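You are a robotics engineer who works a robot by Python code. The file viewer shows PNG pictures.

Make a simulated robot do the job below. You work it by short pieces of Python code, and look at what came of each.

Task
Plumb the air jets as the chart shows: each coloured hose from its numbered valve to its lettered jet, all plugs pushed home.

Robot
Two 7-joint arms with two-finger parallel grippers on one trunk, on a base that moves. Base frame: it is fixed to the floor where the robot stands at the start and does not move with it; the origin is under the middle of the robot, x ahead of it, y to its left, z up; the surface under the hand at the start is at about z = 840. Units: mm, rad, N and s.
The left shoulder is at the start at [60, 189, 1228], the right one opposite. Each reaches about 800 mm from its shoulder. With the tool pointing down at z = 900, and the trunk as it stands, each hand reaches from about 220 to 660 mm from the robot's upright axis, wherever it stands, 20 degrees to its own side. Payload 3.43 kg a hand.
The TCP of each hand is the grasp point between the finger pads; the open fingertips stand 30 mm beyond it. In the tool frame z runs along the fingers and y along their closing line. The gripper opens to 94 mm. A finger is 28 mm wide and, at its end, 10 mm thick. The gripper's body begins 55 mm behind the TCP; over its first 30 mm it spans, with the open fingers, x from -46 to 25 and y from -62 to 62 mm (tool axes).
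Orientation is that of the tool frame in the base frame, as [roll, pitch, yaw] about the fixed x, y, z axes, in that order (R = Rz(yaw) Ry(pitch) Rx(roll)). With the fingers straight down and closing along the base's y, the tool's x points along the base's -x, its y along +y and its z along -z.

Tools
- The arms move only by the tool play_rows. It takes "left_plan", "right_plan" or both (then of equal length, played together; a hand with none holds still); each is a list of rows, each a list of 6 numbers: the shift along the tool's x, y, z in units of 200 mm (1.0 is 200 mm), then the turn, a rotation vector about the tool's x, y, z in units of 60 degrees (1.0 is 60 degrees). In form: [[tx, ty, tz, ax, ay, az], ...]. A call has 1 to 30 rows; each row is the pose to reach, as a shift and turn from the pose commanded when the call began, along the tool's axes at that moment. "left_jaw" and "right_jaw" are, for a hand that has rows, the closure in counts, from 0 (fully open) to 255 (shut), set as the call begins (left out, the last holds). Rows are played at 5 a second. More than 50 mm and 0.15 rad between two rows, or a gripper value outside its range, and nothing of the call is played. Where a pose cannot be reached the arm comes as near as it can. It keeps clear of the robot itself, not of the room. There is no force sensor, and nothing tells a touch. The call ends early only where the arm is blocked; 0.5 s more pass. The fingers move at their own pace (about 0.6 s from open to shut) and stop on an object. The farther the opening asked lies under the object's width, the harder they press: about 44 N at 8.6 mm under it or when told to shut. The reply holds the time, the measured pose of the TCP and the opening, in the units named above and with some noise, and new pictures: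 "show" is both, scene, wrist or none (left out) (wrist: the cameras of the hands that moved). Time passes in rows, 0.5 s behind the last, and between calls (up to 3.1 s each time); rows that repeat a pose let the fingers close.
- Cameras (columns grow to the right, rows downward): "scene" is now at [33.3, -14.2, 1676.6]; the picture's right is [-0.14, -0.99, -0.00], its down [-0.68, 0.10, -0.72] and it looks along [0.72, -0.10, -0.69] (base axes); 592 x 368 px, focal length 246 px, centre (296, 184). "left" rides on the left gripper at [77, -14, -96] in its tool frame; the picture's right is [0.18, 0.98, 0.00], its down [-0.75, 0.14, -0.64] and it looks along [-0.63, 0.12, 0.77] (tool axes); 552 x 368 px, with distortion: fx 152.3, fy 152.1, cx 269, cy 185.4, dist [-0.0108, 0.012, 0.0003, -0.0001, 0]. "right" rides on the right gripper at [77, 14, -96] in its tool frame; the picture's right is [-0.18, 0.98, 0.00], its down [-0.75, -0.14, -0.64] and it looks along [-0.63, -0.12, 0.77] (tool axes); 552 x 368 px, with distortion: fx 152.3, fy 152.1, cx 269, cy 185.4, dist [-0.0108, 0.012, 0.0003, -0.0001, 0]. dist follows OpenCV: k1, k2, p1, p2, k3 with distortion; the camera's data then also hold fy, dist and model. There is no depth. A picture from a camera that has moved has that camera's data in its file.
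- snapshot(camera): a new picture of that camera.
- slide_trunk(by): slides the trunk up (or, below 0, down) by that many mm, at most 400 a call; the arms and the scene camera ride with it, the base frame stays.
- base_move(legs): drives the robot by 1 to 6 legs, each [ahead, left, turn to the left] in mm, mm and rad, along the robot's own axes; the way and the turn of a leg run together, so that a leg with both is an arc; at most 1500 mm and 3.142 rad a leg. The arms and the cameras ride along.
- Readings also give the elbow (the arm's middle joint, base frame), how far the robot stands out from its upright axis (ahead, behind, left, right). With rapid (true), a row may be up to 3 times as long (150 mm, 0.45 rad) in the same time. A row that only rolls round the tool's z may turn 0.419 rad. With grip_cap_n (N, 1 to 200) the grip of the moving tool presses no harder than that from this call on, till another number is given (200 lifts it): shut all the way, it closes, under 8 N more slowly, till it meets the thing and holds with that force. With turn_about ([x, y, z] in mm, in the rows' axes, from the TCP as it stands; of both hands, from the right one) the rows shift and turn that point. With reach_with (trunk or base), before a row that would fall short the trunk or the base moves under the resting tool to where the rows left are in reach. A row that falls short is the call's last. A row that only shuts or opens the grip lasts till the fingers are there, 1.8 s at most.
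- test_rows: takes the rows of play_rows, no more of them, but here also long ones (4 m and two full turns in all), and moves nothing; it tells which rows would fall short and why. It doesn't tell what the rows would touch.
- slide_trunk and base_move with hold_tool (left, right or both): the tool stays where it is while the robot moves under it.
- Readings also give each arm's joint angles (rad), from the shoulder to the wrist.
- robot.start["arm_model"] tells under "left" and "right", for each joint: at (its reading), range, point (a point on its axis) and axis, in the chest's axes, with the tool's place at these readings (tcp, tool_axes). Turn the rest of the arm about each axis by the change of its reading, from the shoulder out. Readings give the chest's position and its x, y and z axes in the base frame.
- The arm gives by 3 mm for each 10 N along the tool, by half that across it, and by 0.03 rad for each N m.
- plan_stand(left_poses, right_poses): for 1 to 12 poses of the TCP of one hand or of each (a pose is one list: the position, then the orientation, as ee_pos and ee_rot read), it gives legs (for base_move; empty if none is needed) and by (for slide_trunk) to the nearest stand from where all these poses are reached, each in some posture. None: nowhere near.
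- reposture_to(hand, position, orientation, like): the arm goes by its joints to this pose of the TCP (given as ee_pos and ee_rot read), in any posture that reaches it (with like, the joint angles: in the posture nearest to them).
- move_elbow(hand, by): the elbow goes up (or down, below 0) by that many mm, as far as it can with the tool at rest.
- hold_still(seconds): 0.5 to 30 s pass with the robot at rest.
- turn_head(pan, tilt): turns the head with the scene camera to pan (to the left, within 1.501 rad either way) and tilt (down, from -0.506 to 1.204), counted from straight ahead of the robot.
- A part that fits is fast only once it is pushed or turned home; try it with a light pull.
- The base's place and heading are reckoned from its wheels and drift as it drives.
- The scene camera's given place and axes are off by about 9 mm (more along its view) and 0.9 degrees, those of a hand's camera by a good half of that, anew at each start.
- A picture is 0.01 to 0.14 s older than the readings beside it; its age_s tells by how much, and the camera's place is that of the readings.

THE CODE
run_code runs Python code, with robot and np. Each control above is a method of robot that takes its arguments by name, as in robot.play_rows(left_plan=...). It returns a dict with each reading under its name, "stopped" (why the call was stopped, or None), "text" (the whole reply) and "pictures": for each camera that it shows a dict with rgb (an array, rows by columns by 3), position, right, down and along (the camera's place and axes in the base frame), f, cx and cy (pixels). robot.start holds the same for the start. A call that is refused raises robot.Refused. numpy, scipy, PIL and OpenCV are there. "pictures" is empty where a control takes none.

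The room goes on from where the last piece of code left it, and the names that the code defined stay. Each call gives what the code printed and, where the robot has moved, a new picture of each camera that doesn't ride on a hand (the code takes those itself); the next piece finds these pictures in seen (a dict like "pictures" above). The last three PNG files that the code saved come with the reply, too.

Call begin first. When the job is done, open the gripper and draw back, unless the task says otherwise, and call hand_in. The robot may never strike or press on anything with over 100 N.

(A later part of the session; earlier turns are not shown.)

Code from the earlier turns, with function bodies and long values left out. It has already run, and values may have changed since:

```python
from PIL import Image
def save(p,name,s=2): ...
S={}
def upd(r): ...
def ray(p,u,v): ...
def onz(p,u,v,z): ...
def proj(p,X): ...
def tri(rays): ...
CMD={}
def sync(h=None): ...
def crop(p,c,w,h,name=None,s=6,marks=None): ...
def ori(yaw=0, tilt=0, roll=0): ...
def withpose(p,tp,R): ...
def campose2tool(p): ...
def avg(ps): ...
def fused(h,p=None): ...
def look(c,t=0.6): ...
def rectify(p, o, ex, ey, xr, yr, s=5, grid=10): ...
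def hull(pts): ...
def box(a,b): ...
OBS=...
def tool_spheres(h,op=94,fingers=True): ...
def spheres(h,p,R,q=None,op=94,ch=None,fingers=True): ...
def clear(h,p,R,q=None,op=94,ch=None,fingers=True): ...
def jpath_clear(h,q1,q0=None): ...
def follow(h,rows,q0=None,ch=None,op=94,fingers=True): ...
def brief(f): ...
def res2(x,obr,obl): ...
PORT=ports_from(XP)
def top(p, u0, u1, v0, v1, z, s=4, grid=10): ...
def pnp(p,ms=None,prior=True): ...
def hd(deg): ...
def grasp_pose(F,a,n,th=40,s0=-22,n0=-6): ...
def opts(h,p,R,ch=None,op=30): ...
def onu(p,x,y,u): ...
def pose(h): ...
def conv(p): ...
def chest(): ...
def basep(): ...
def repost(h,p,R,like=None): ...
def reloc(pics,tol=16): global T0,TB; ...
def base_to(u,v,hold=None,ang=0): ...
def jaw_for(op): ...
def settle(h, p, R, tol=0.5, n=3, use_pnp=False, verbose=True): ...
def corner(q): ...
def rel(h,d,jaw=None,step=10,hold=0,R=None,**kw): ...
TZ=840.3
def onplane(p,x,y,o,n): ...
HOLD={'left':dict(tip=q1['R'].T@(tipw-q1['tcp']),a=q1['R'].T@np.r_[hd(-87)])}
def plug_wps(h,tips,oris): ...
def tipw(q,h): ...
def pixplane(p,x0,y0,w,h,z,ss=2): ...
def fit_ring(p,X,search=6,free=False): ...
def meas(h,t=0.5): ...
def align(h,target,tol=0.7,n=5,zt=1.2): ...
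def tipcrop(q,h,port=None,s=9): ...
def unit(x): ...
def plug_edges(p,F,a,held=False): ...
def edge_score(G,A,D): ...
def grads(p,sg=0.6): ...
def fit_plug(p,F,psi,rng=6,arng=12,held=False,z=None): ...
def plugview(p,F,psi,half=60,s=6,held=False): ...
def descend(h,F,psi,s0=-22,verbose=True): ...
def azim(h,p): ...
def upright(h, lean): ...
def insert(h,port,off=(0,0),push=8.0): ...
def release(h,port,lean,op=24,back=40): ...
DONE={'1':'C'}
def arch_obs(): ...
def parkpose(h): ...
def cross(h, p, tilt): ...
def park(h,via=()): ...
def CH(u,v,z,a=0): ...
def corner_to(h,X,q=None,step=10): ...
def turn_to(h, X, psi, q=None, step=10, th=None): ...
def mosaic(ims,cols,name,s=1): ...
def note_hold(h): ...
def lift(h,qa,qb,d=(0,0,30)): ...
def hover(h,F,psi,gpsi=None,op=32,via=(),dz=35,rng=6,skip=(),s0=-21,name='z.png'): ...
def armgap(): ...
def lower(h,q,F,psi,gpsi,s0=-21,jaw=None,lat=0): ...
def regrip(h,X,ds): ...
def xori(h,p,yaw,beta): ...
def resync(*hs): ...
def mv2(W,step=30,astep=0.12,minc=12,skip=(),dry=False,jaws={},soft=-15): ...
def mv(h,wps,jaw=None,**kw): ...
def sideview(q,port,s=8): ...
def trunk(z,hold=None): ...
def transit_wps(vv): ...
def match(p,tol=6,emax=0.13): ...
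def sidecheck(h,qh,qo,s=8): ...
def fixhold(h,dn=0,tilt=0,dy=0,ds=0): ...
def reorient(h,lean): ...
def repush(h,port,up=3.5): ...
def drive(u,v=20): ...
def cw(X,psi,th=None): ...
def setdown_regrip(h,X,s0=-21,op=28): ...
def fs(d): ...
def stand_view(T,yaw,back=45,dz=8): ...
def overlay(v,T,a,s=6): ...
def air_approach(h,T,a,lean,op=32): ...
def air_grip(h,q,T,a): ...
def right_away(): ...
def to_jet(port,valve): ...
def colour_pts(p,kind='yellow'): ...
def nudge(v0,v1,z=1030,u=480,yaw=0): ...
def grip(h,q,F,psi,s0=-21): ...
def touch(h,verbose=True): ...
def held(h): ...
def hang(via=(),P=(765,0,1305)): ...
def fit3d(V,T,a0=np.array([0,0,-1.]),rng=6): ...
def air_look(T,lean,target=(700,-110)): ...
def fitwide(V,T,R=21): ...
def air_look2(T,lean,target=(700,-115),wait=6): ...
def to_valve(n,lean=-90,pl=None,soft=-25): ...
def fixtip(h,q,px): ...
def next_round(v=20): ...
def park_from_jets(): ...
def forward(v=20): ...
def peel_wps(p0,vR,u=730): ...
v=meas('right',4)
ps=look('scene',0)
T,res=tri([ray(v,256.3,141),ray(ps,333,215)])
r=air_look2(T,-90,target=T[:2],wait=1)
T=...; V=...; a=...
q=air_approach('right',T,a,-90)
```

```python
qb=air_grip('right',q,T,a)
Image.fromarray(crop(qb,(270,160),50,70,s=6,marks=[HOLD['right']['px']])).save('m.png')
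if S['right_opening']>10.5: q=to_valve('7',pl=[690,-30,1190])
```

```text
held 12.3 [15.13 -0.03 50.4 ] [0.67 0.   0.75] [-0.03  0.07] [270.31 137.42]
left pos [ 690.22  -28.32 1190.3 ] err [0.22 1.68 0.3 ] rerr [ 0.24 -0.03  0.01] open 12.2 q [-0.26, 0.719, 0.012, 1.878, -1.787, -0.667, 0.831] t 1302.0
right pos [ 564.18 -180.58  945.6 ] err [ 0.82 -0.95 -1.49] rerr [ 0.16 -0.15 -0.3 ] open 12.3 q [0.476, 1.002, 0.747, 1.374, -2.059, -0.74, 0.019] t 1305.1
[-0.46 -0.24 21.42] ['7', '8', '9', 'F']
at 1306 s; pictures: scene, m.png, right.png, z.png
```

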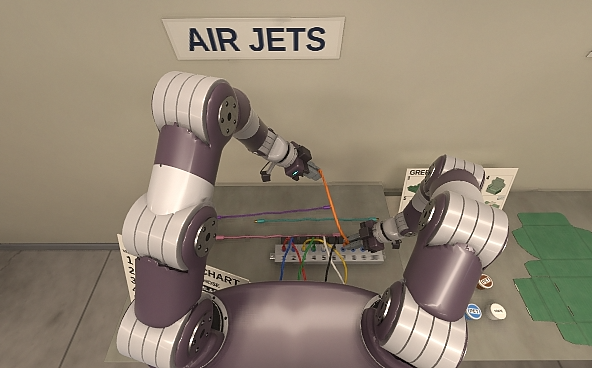

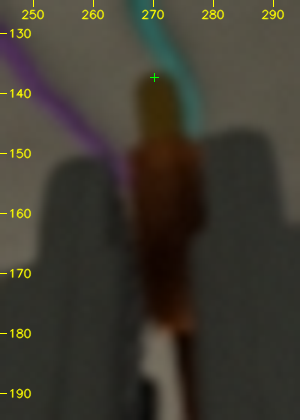

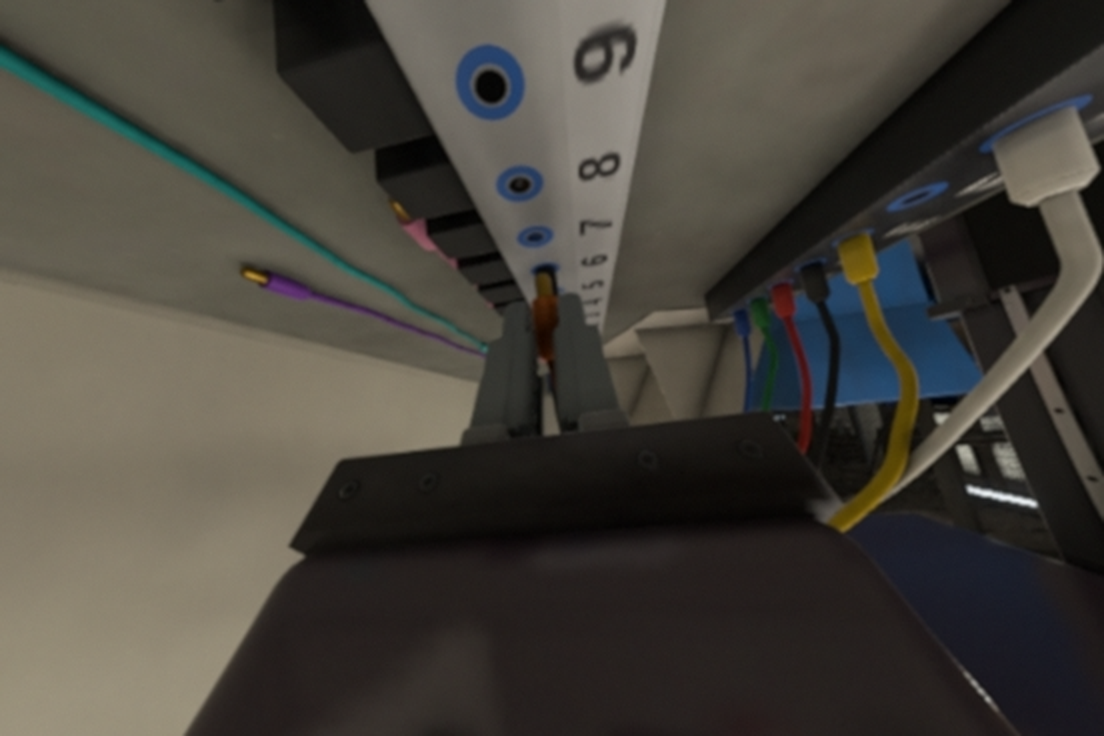

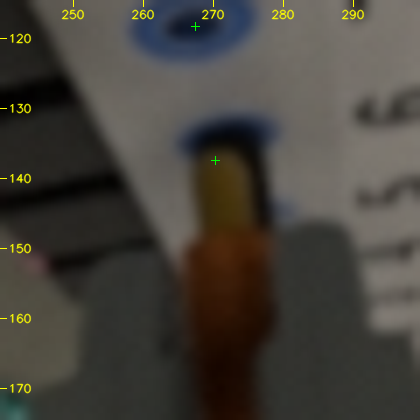

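```python
fixtip('right',q,(270.6,136.3))
ok,q=insert('right','7',(-0.2,0.6));print(ok)
```

```text
fixtip [1.13 0.43] [15.88  0.41 51.24]
  err [  0.75   0.86 -16.39] ['7', '8', '9', 'F'] 0.08
  err [-0.73 -1.04 -0.94] ['8', '9'] 0.02
  err [0.24 0.76 1.16] ['8', '9'] 0.02
  err [ 0.29 -0.88 -0.52] ['8', '9'] 0.03
  err [-0.77  0.   -0.58] ['8', '9'] 0.03
  cmd -2 tip [ 1.31 -0.9  -1.77] 2 [ 0.15 -0.14 -0.02]
  cmd -6 tip [-0.22 -0.28 -5.27] 2 [0.47 0.06 0.04]
  cmd -11 tip [-0.32 -0.5  -8.86] 2 [ 0.64 -0.18 -0.06]
  cmd -16 tip [ -0.32  -0.46 -12.72] 2 [ 0.79 -0.07  0.08]
  cmd -19.5 tip [ -0.17  -0.58 -14.5 ] 1 [ 1.03 -0.09  0.02]
  cmd -22.5 tip [ -0.25  -0.58 -14.47] 1 [ 1.48 -0.16  0.  ]
  stop at -14.5 lag 8.0
True
at 1319 s; pictures: scene, m.png
```

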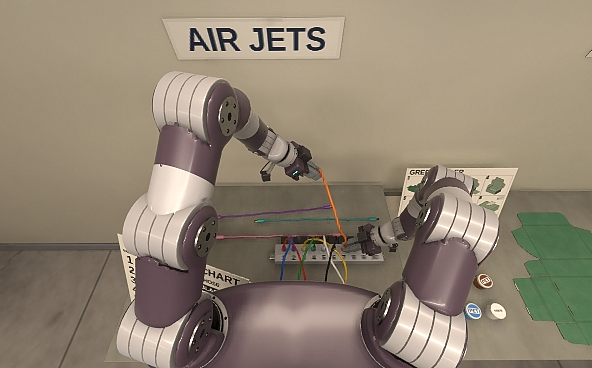

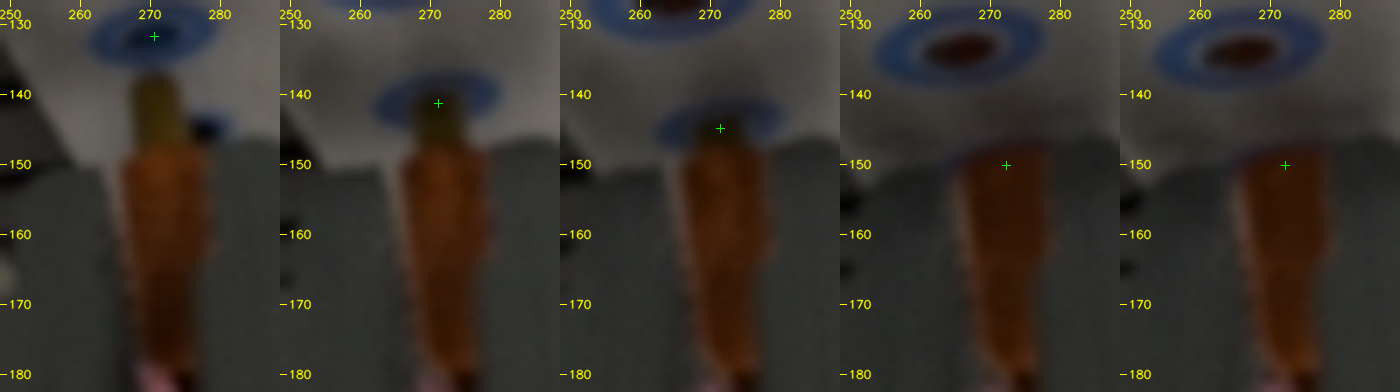

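```python
q=release('right','7',-90,op=30)
Image.fromarray(sideview(q,'7')).save('m.png')
right_away()
ok=mv('left',[([690,-77,1180],ori(-75,42))])
drive(-75,20)
ps=look('scene',0);save(ps,'scene.png',2)
print(basep(),CMD['left'][0],CMD['right'][0])
for px in((200,272),(300,272),(400,272)): print(onz(ps,*px,TZ))
```

```text
right pos [ 682.02 -269.74 1139.7 ] err [ 2.02  0.26 -0.3 ] rerr [-0.1  -0.22 -0.07] open 30.1 q [0.574, 0.649, 0.454, 1.536, -2.15, -0.916, 0.637] t 1325.9
left pos [ 691.18  -79.28 1177.9 ] err [ 1.18 -2.28 -2.1 ] rerr [ 0.01  0.2  -0.07] open 12.2 q [-0.382, 0.757, 0.03, 1.831, -1.62, -0.569, 0.85] t 1326.7
base None [-72.23  17.53   0.19] {}
[-72.14  17.57   0.19] [ 403.44  -78.03 1178.92] [ 393.33 -270.53 1139.18]
[195.23 374.95 840.3 ]
[198.99   1.58 840.3 ]
[ 202.74 -371.05  840.3 ]
at 1330 s; pictures: scene, m.png, scene.png
```

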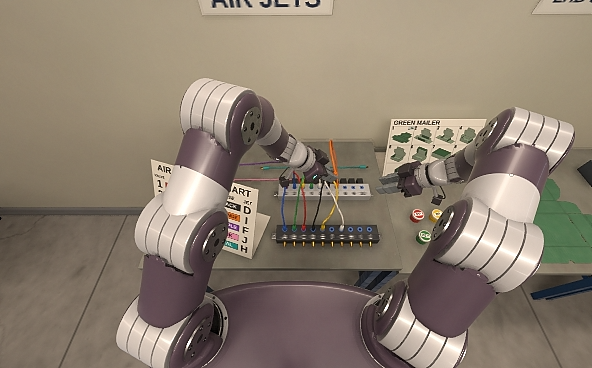

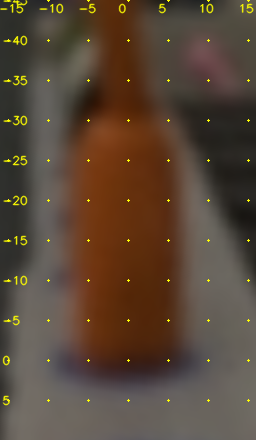

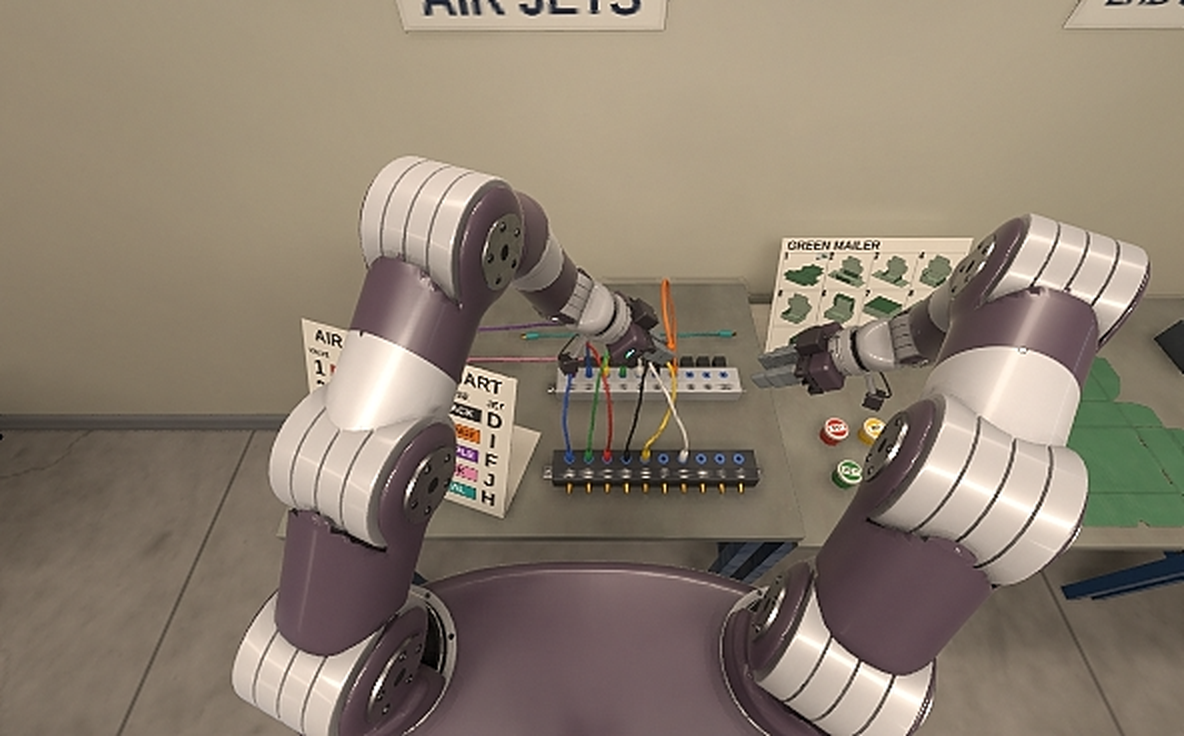

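```python
def over_jet(port):
    vj=PORT[port][1]
    ok=mv('left',[([370,(CMD['left'][0][1]+vj)/2,1170],ori(-25,42)),([330,vj,1120],ori(0,42))])
    if not ok: return
    q=look('left');reloc([q],14);resync()
    R_=upright('left',180)
    ok=mv('left',plug_wps('left',[PORT[port]+[-22,0,120],PORT[port]+[-6,0,55],PORT[port]+[0,0,25]],[R_]*3),step=20,soft=-30)
    q=meas('left');print(tipw(q,'left')-PORT[port],q['seen'],basep())
    save(q,'left.png',2);Image.fromarray(tipcrop(q,'left',port,7)).save('z.png');return q
base_to(-90,-105);resync();print(CMD['left'][0],CMD['right'][0],chest())
q=over_jet('I')
```

```text
base None [ -91.96 -105.65    0.02] {}
[ 385.35 -204.66 1177.62] [ 374.94 -396.25 1137.9 ] [ -89.32 -108.27 1344.5 ]
left pos [ 330.45 -233.7  1119.6 ] err [ 0.45 -0.47 -0.4 ] rerr [ 0.07  0.17 -0.12] open 12.2 q [-0.953, 0.778, 0.213, 1.812, 1.354, -0.59, -0.506] t 1335.7
reloc [2] [5.9811, 2.2073, 0.0015] rms 0.06
too few
left pos [ 341.5  -233.13  947.6 ] err [ 0.43  0.28 -1.54] rerr [ 0.11 -0.09  0.37] open 12.2 q [-0.93, 1.26, 0.309, 1.393, 1.122, -0.646, -0.243] t 1339.4
[ 7.07  3.57 24.65] ['F', 'H', 'I', 'J'] [ -91.91 -105.52    0.14]
at 1340 s; pictures: scene, left.png, z.png
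```

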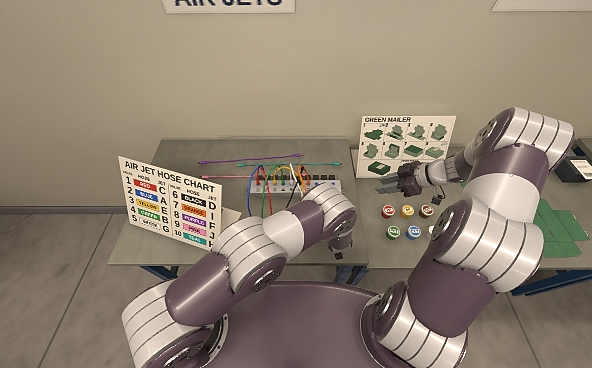

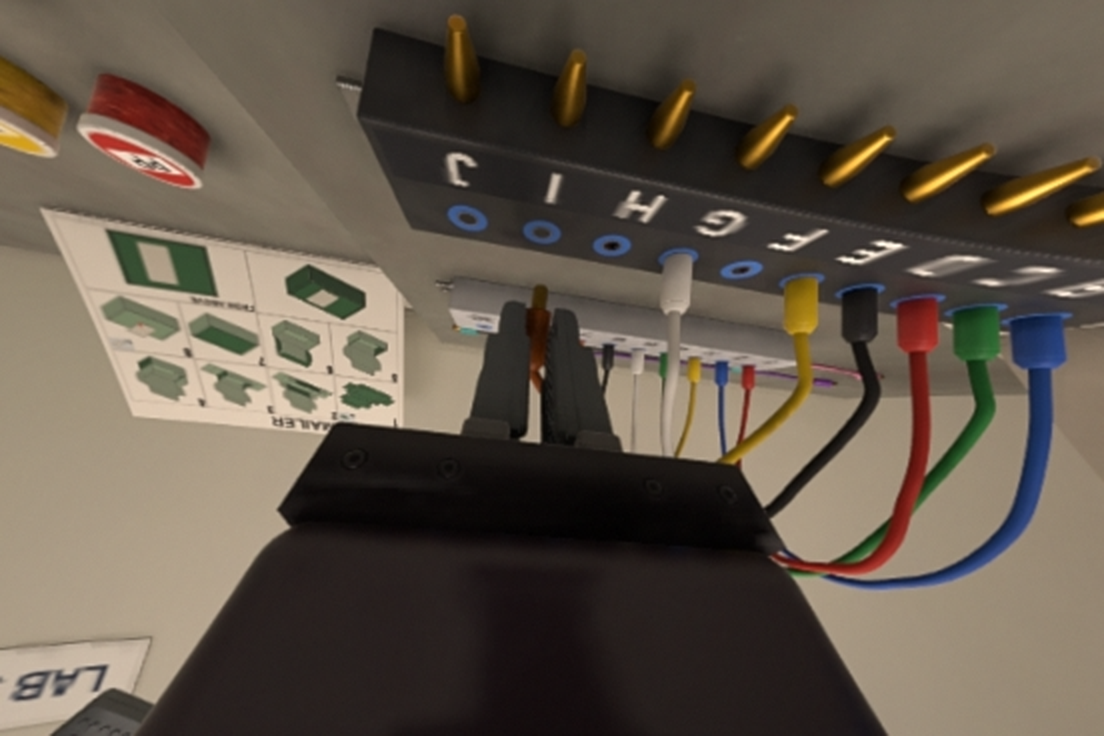

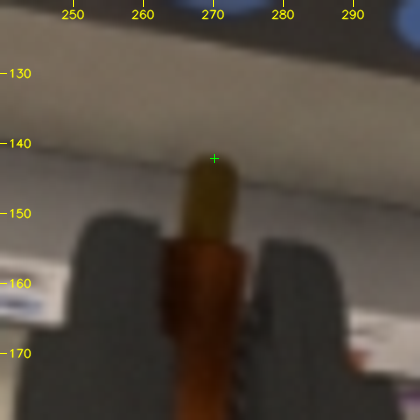

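```python
reloc([look('left',0)],14);resync();fixtip('left',q,(269.7,141.8))
ok,q=insert('left','I',(0.6,-0.5));print(ok)
```

```text
reloc [4] [6.6887, 2.3734, 0.0012] rms 0.08
fixtip [ 0.34 -0.43] [14.75 -0.26 50.29]
  err [ -6.57  -3.58 -20.26] ['F', 'H', 'I', 'J'] 0.02
  err [-0.15  1.35 -0.47] ['F', 'H', 'I', 'J'] 0.03
  err [-0.11 -0.21 -0.26] ['F', 'H', 'I', 'J'] 0.03
  cmd -2 tip [ 1.36  0.31 -1.27] 3 [ 0.04 -0.01  0.  ]
  cmd -6 tip [ 0.63  0.16 -2.75] 3 [ 0.13 -0.55  0.03]
  did not enter
False
at 1347 s; pictures: scene, m.png
```

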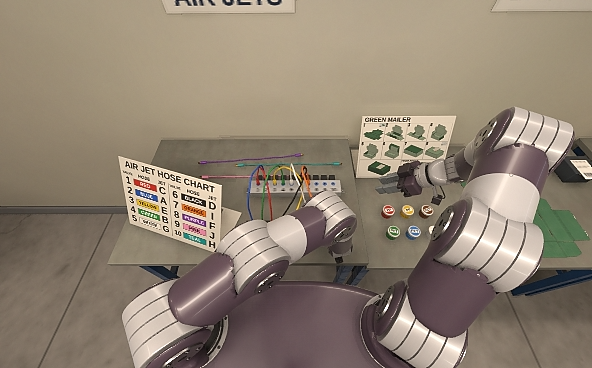

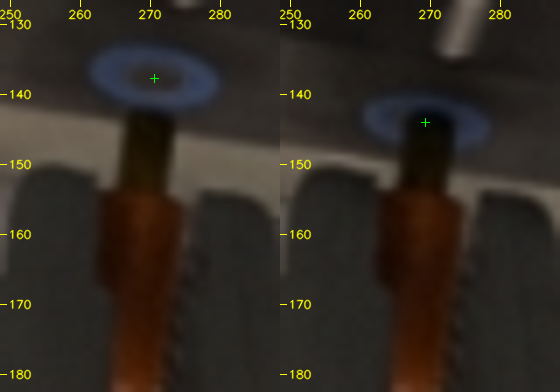

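```python
ok,q=insert('left','I',(-0.6,-0.3));print(ok)
```

```text
err [-1.91 -0.05 -0.52] ['F', 'H', 'I', 'J'] 0.04
  err [-0.67 -1.11 -0.4 ] ['F', 'H', 'I', 'J'] 0.02
  err [ 0.46  0.52 -0.33] ['F', 'H', 'I', 'J'] 0.06
  cmd -2 tip [-1.63 -0.54 -1.38] 3 [ 0.07  0.02 -0.01]
  cmd -6 tip [-1.51 -0.7  -2.47] 3 [ 0.17 -0.47  0.21]
  did not enter
False
at 1354 s; pictures: scene, m.png
```

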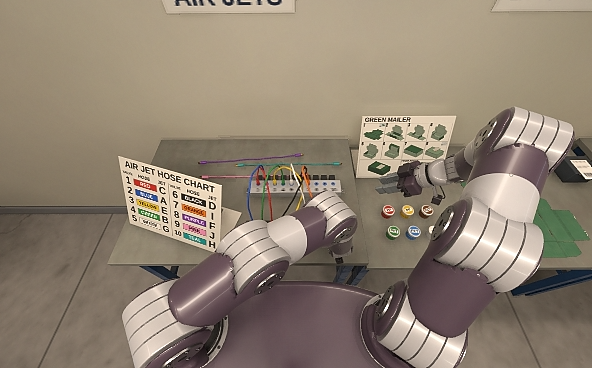

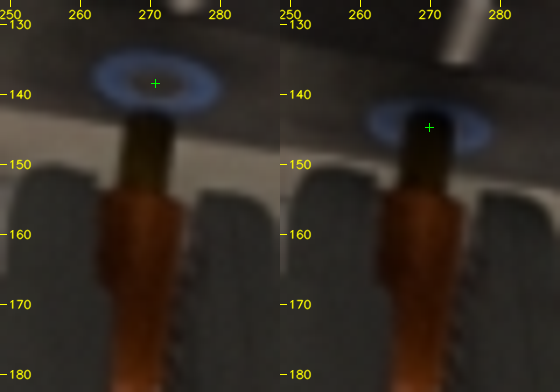

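```python
print(list(OBS.keys()))
resync('right');w=[stand_view(PORT['I']+[0,0,5],70,125,45)]
ok=mv('right',w,dry=True)
if ok:
    mv('right',w,jaw=0);qo=meas('right');qh=meas('left',0);print(qo['seen'],tipw(qh,'left')-PORT['I'])
    mosaic([sidecheck('left',qh,qo,10),crop(qo,proj(qo,PORT['I'])[0]+[0,10],50,50,s=12,marks=[proj(qo,PORT['I'])[0],proj(qo,tipw(qh,'left'))[0]])],2,'z.png');save(qo,'right.png',2)
```

```text
['chart', 'sign', 'wall', 'table', 'vblock', 'jblock', 'a1', 'a2', 'a3', 'a4', 'a5', 'a6']
right {'ok': True, 'q': array([ 0.62,  0.95,  0.69,  1.36, -1.98, -0.78,  0.19]), 'mg': np.float64(0.74), 'q6': np.float64(0.78)} {}
arm gap 44
right pos [ 312.33 -373.24  973.9 ] err [-0.82 -0.61 -1.  ] rerr [0.12 0.16 0.03] open 94.1 q [0.625, 0.974, 0.654, 1.386, -1.976, -0.777, 0.178] t 1355.9
['I', 'J'] [-1.31 -0.92  5.51]
at 1356 s; pictures: scene, z.png, right.png
```

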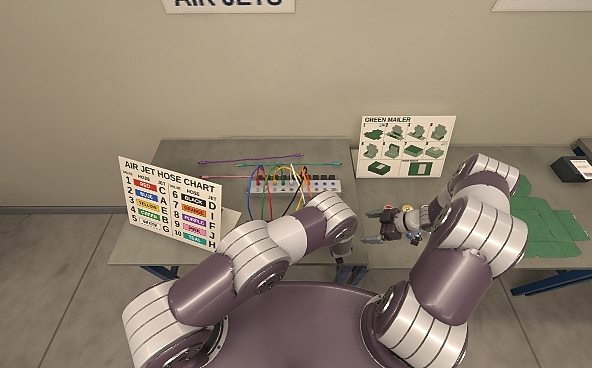

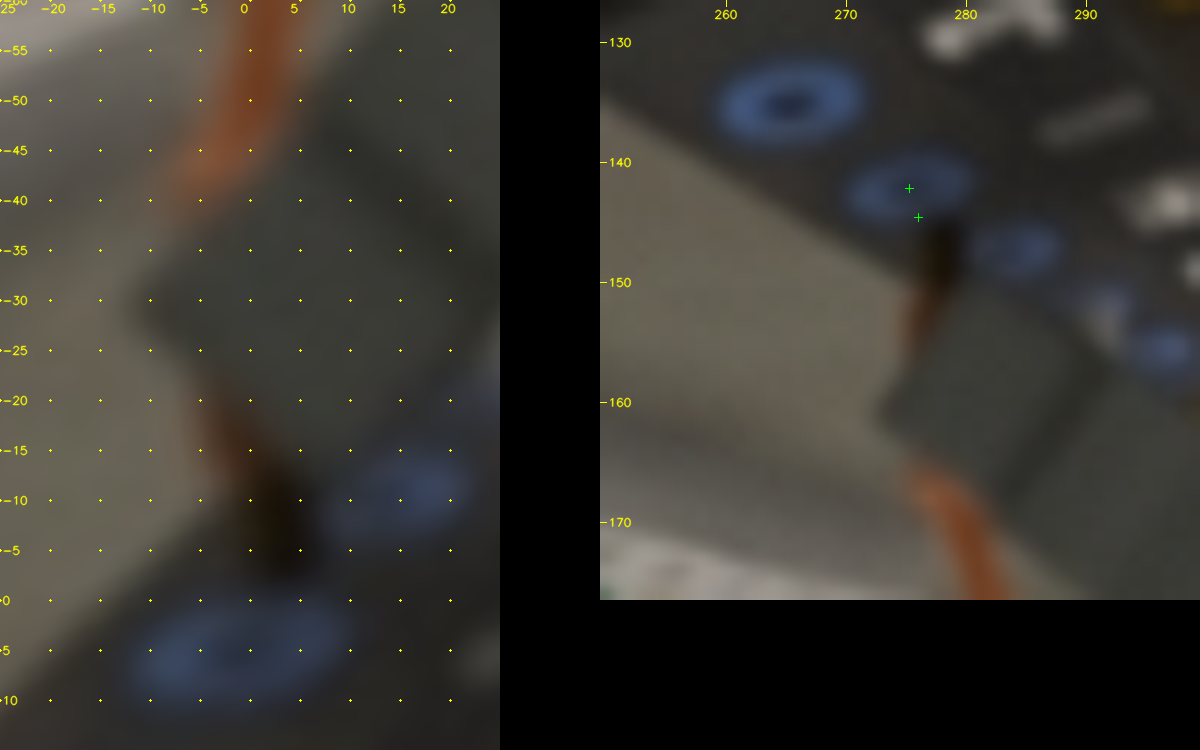

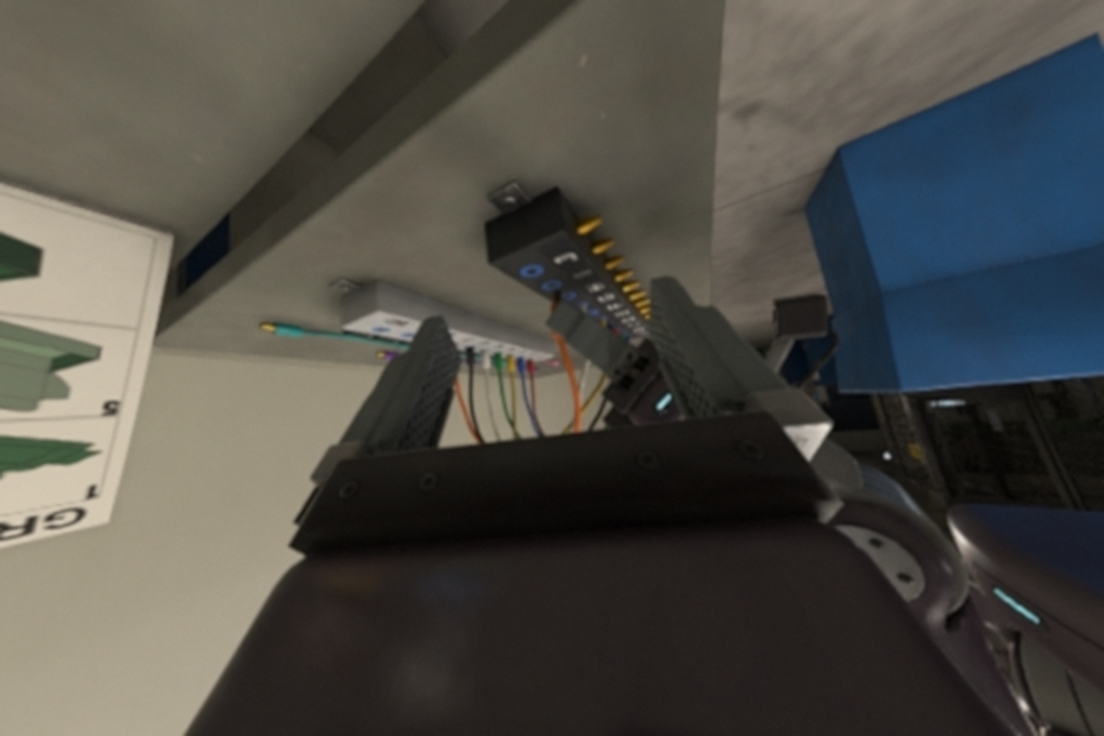

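```python
fixhold('left',dn=4,tilt=8,ds=-1.8);rel('left',[0,0,6],step=3);reorient('left',180)
qh=align('left',PORT['I']+[0,0,6],n=3);qo=meas('right',0);print(qo['seen'],tipw(qh,'left')-PORT['I'],HOLD['left']['tip'])
print(clear('left',*CMD['left'],S['left_joint angles'],12))
mosaic([sidecheck('left',qh,qo,10),crop(qo,proj(qo,PORT['I'])[0]+[0,10],50,50,s=12,marks=[proj(qo,PORT['I'])[0],proj(qo,tipw(qh,'left'))[0]]),tipcrop(qh,'left','I',7)],3,'z.png')
```

```text
  err [ 5.99  2.27 -7.38] ['F', 'H', 'I', 'J'] 0.03
  err [ 0.65 -1.18  0.63] ['F', 'H', 'I', 'J'] 0.03
  err [ 0.69 -0.19 -0.35] ['F', 'H', 'I', 'J'] 0.05
  err [-0.74 -0.04  0.69] ['F', 'H', 'I', 'J'] 0.02
['I', 'J'] [0.74 0.04 5.31] [16.51 -0.26 46.28]
{'chart': 257.6327072717605, 'sign': 272.72822851522375, 'wall': 542.1856972092575, 'table': 56.4277219661592, 'vblock': 145.18569720925746, 'jblock': 19.22772196615915, 'a1': 152.09624661441535, 'a2': 229.5702603171751, 'a3': 78.01818996047916, 'a4': 191.12838223105467, 'a5': 35.543369750005226, 'a6': 121.67359793971679}
at 1362 s; pictures: scene, z.png
```

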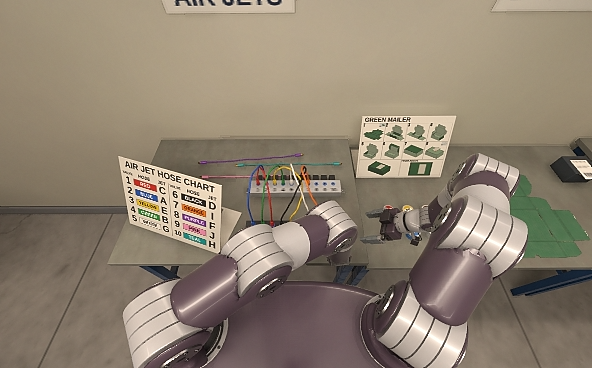

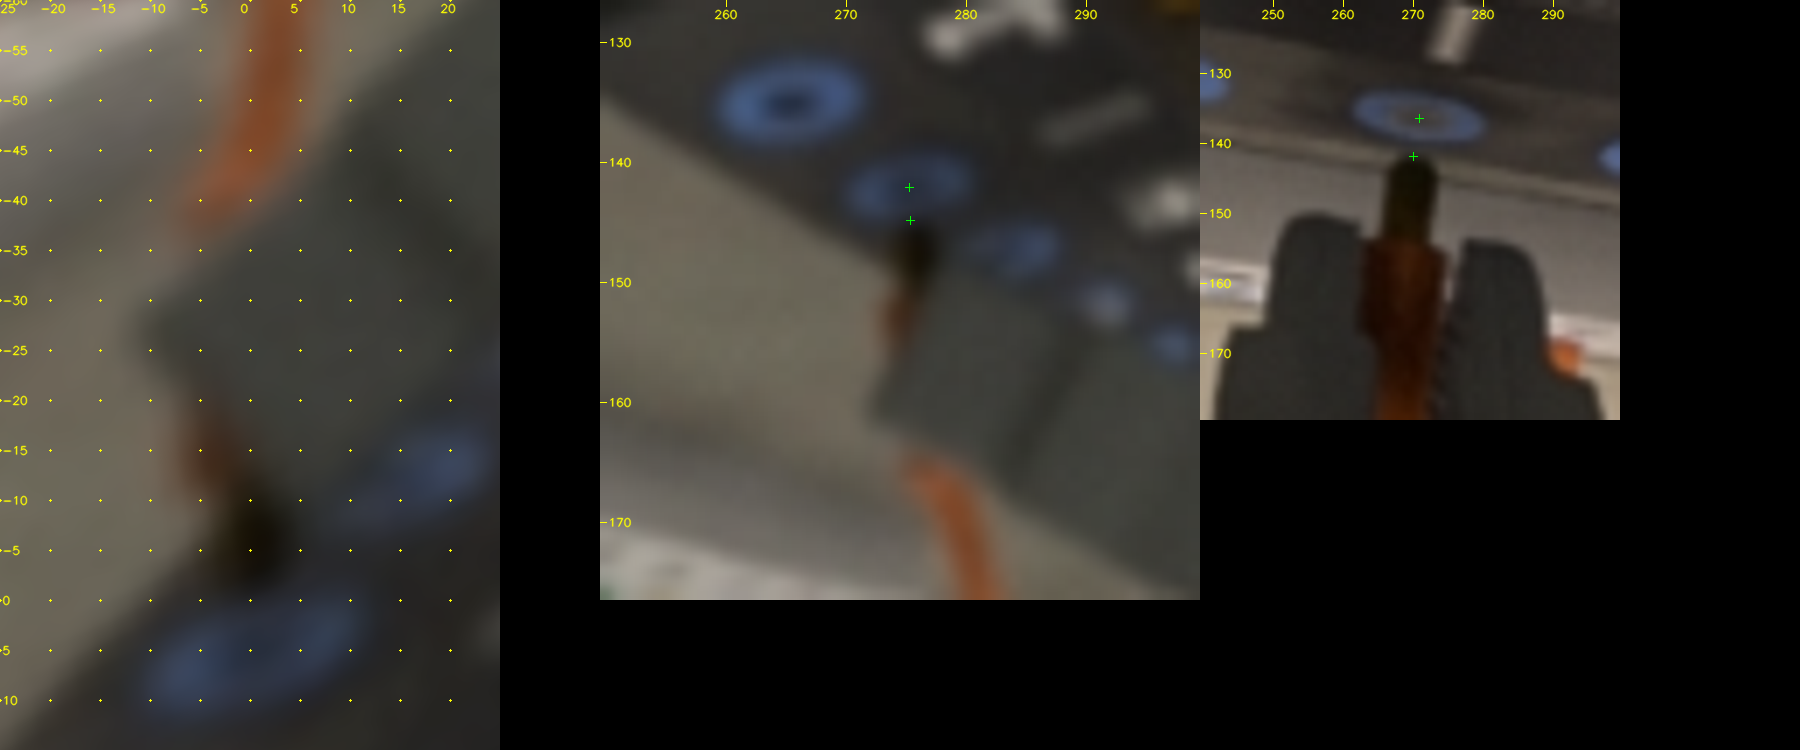

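```python
ok,q=insert('left','I',(0.0,-0.3));print(ok)
qo=meas('right',0);Image.fromarray(sideview(qo,'I')).save('z.png')
```

```text
err [-0.74 -0.37 -1.31] ['F', 'H', 'I', 'J'] 0.03
  err [-0.78 -0.36 -0.2 ] ['F', 'H', 'I', 'J'] 0.03
  err [-0.74  0.67 -0.15] ['F', 'H', 'I', 'J'] 0.04
  err [ 1.06  0.66 -0.05] ['F', 'H', 'I', 'J'] 0.07
  err [ 0.09 -0.28  0.02] ['F', 'H', 'I', 'J'] 0.06
  cmd -2 tip [-0.48 -0.24 -1.98] 3 [ 0.02  0.36 -0.  ]
  cmd -6 tip [-0.12 -0.18 -4.85] 3 [-0.07  0.09  0.08]
  cmd -11 tip [-0.72 -0.22 -8.11] 2 [0.08 0.04 0.  ]
  cmd -16 tip [ -0.83  -0.22 -12.08] 2 [ 0.12 -0.11 -0.  ]
  cmd -19.5 tip [ -0.67  -0.2  -12.53] 2 [ 0.13 -0.31  0.1 ]
  cmd -22.5 tip [ -0.35  -0.31 -12.7 ] 1 [ 0.02 -0.47  0.16]
  stop at -12.7 lag 9.8
False
at 1375 s; pictures: scene, m.png, z.png
```

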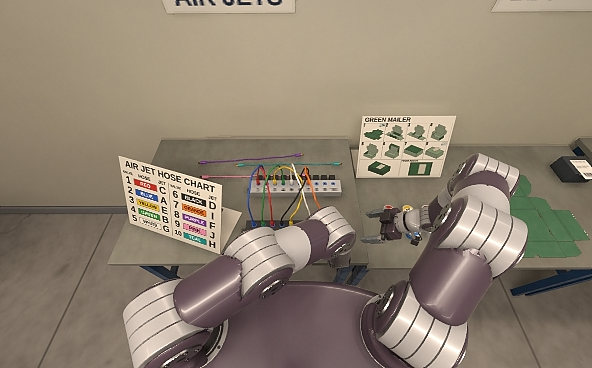

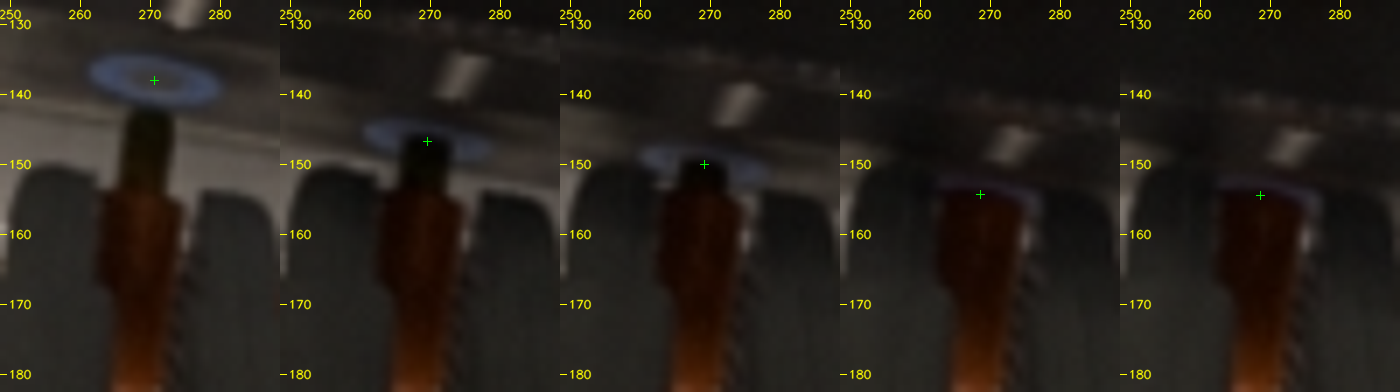

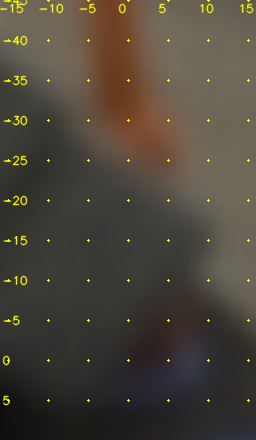

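```python
d=repush('left','I',5);print(d)
q=release('left','I',180);qo=meas('right',0)
mosaic([sideview(q,'I'),sideview(q,'G'),sideview(qo,'I')],3,'z.png')
```

```text
err [-1.92  0.15 -1.67] ['H', 'J'] 0.01
  err [-0.19  0.14  0.16] ['H', 'J'] 0.03
  repush [-1.41  0.08 -7.6 ] -> [-0.62 -0.23 -8.59]
-0.995676603430752
at 1387 s; pictures: scene, m.png, z.png
```

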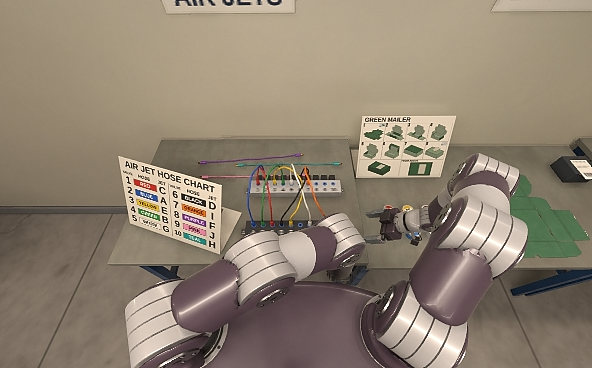

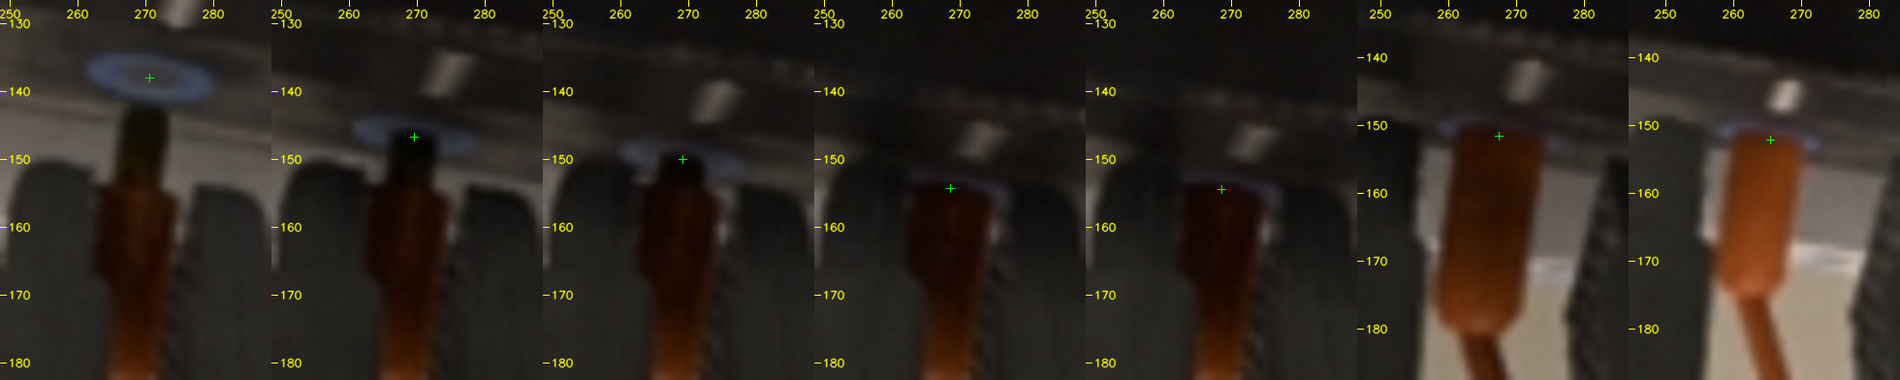

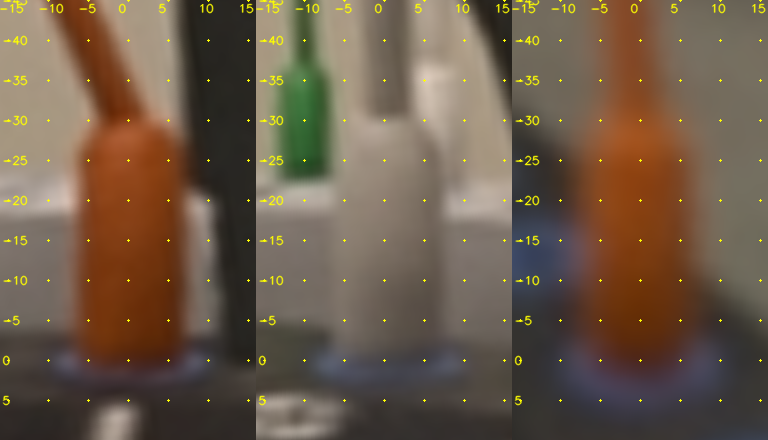

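```python
DONE['7']='I';arch_obs();resync()
p=np.array([260,-540,1235.]);ok=park('right',[([330,-430,1100],ori(60,42))])
ok=ok and park_from_jets();print(ok)
if ok:
    drive(-90,20);forward(20)
```

```text
right pos [ 304.63 -433.21 1235.8 ] err [-0.16  0.59  0.5 ] rerr [ 0.01 -0.25 -0.29] open 94.1 q [0.403, 0.152, 0.445, 1.772, 0.002, 0.766, -0.051] t 1392.7
left pos [ 301.13  225.15 1234.7 ] err [-3.53 -1.11  1.6 ] rerr [ 0.01 -0.3   0.11] open 24.2 q [0.408, 0.325, 0.147, 1.972, 0.003, 0.695, -0.063] t 1401.1
True
base None [-92.48  22.39  -0.08] {}
base None [212.87  26.27   0.43] {}
right pos [ 670.5  -202.78 1057.8 ] err [ 0.5  -2.78 -2.2 ] rerr [ 0.02 -0.29 -0.03] open 94.1 q [0.108, 0.616, 0.616, 1.497, -0.002, 0.407, -1.316] t 1410.6
reloc [4] [-6.1298, -1.282, 0.001] rms 0.04
[ 210.86   24.05 1349.6 ] [206.48  24.8    0.49]
at 1412 s; pictures: scene, z.png, scene.png
```

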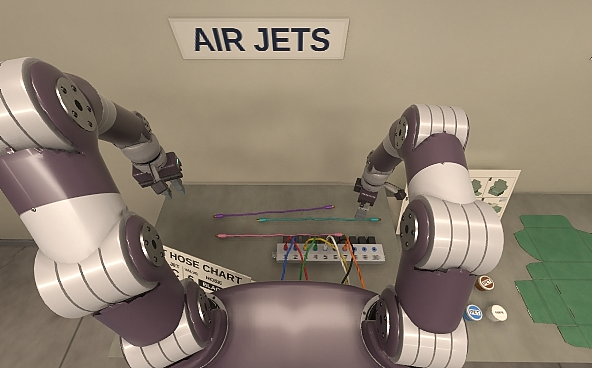

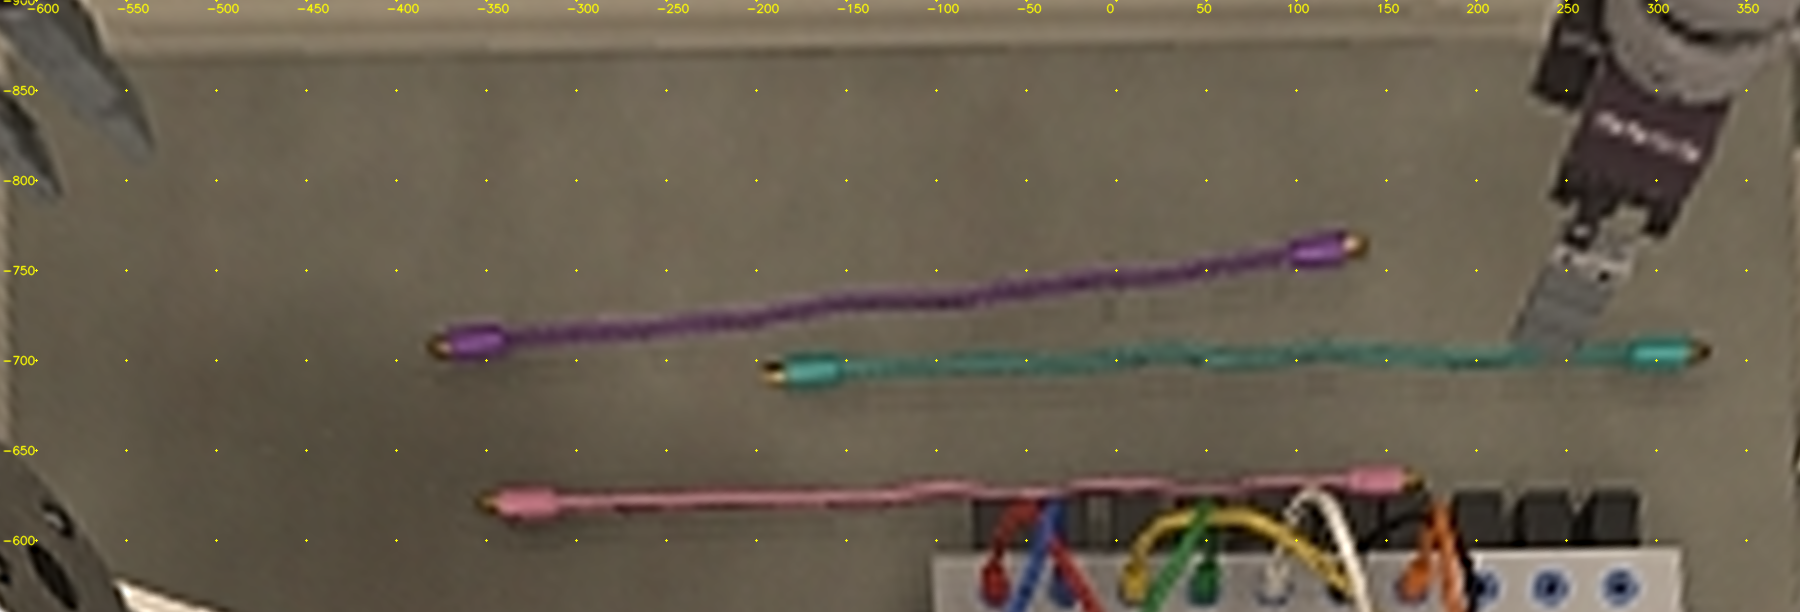

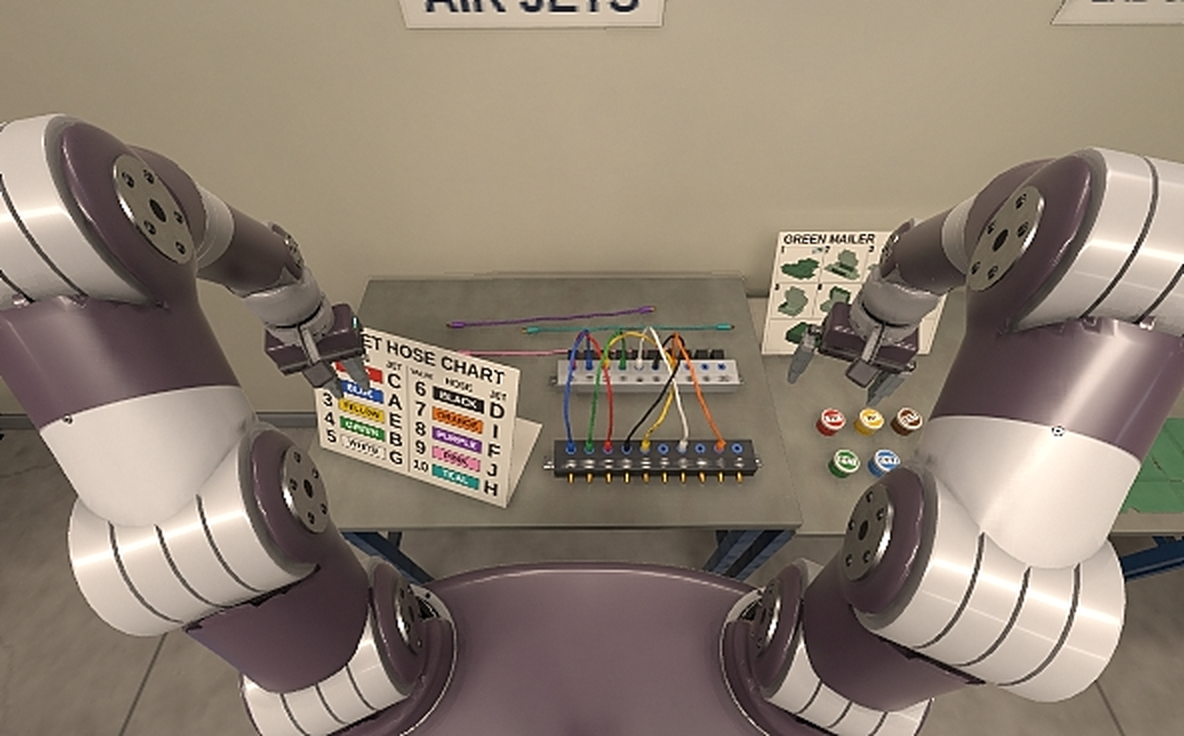

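```python
r_=upd(robot.move_elbow(hand='right',by=30));print(r_['stopped'],S['right_joint angles']);sync()
base_to(224,20);resync();reloc([look('right')],14);resync()
r=hover('left',[710,369],97,87,op=30,via=[([705,350,980],ori(-92,-35))],rng=9)
if r: q,F,psi=r
```

```text
None [0.108, 0.686, 0.49, 1.585, -0.003, 0.375, -1.316]
base None [225.98  17.87  -0.03] {}
reloc [4] [-0.2759, 0.3029, 0.0018] rms 0.05
left pos [714.63 335.76 904.9 ] err [ 2.75  0.51 -0.88] rerr [ 0.   -0.21 -0.19] open 30.2 q [-0.058, 1.497, 0.311, 1.026, -1.311, 0.876, -0.398] t 1421.0
plug [707.29 366.91 847.3 ] 98.5 1.35 rings 0 corner [714.79 349.75 875.48] chest [ 227.99   18.52 1350.7 ]
at 1422 s; pictures: scene, z.png
```

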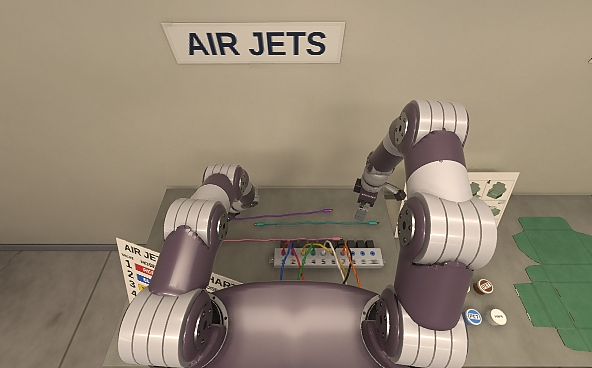

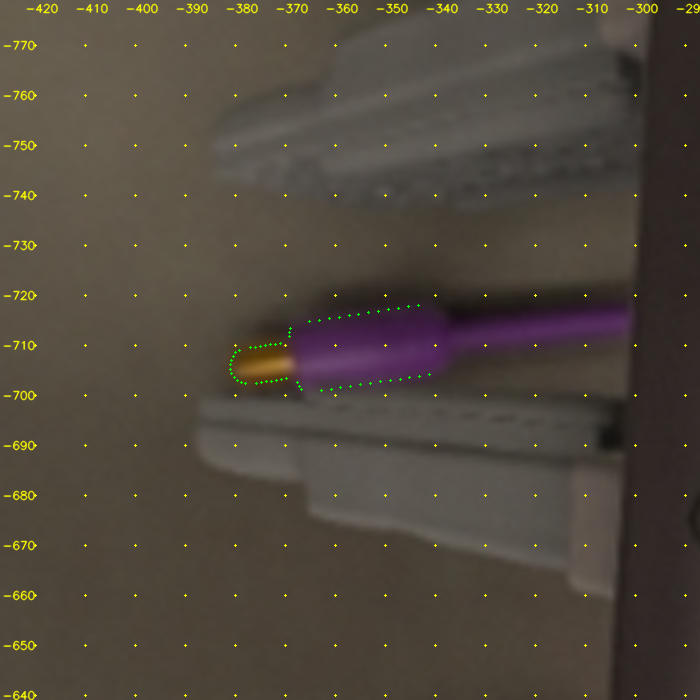

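```python
q,F,psi=lower('left',q,F,psi,87,s0=-20,jaw=28)
ok=grip('left',q,F,psi,-19.8);print(ok)
if ok:
    rel('left',[0,0,25],step=4);print(held('left'))
    resync('left'); w=peel_wps(CMD['left'][0],-95,735);print(w[0][0],w[1][0],w[3][0])
    mv('left',w,dry=True)
```

```text
low [710.34 347.28 844.83] [706.98 367.   847.3 ] 97.4 1.36
 touch [[841.2, 4.4]] -> 840.6
 down [708.97 346.89 840.56] s0 -20.1 lat 1.1
 held [707.76 347.2  849.01] open 12.0 tip [14.24  0.3  49.75] px [270.14 142.57] dpsi -2.8 s0 -19.6 1.37
 opening 12.0 12.0
True
True
[721.33 284.5  992.69] [ 735.  205. 1060.] [np.float64(750.0), 115, 1160]
left {'ok': True, 'q': array([ 0.09,  0.71,  0.32,  1.55, -2.  , -0.81,  0.81]), 'mg': np.float64(0.15), 'q6': np.float64(0.05)} {'table': 58}
arm gap 248
at 1434 s; pictures: scene, m.png
```

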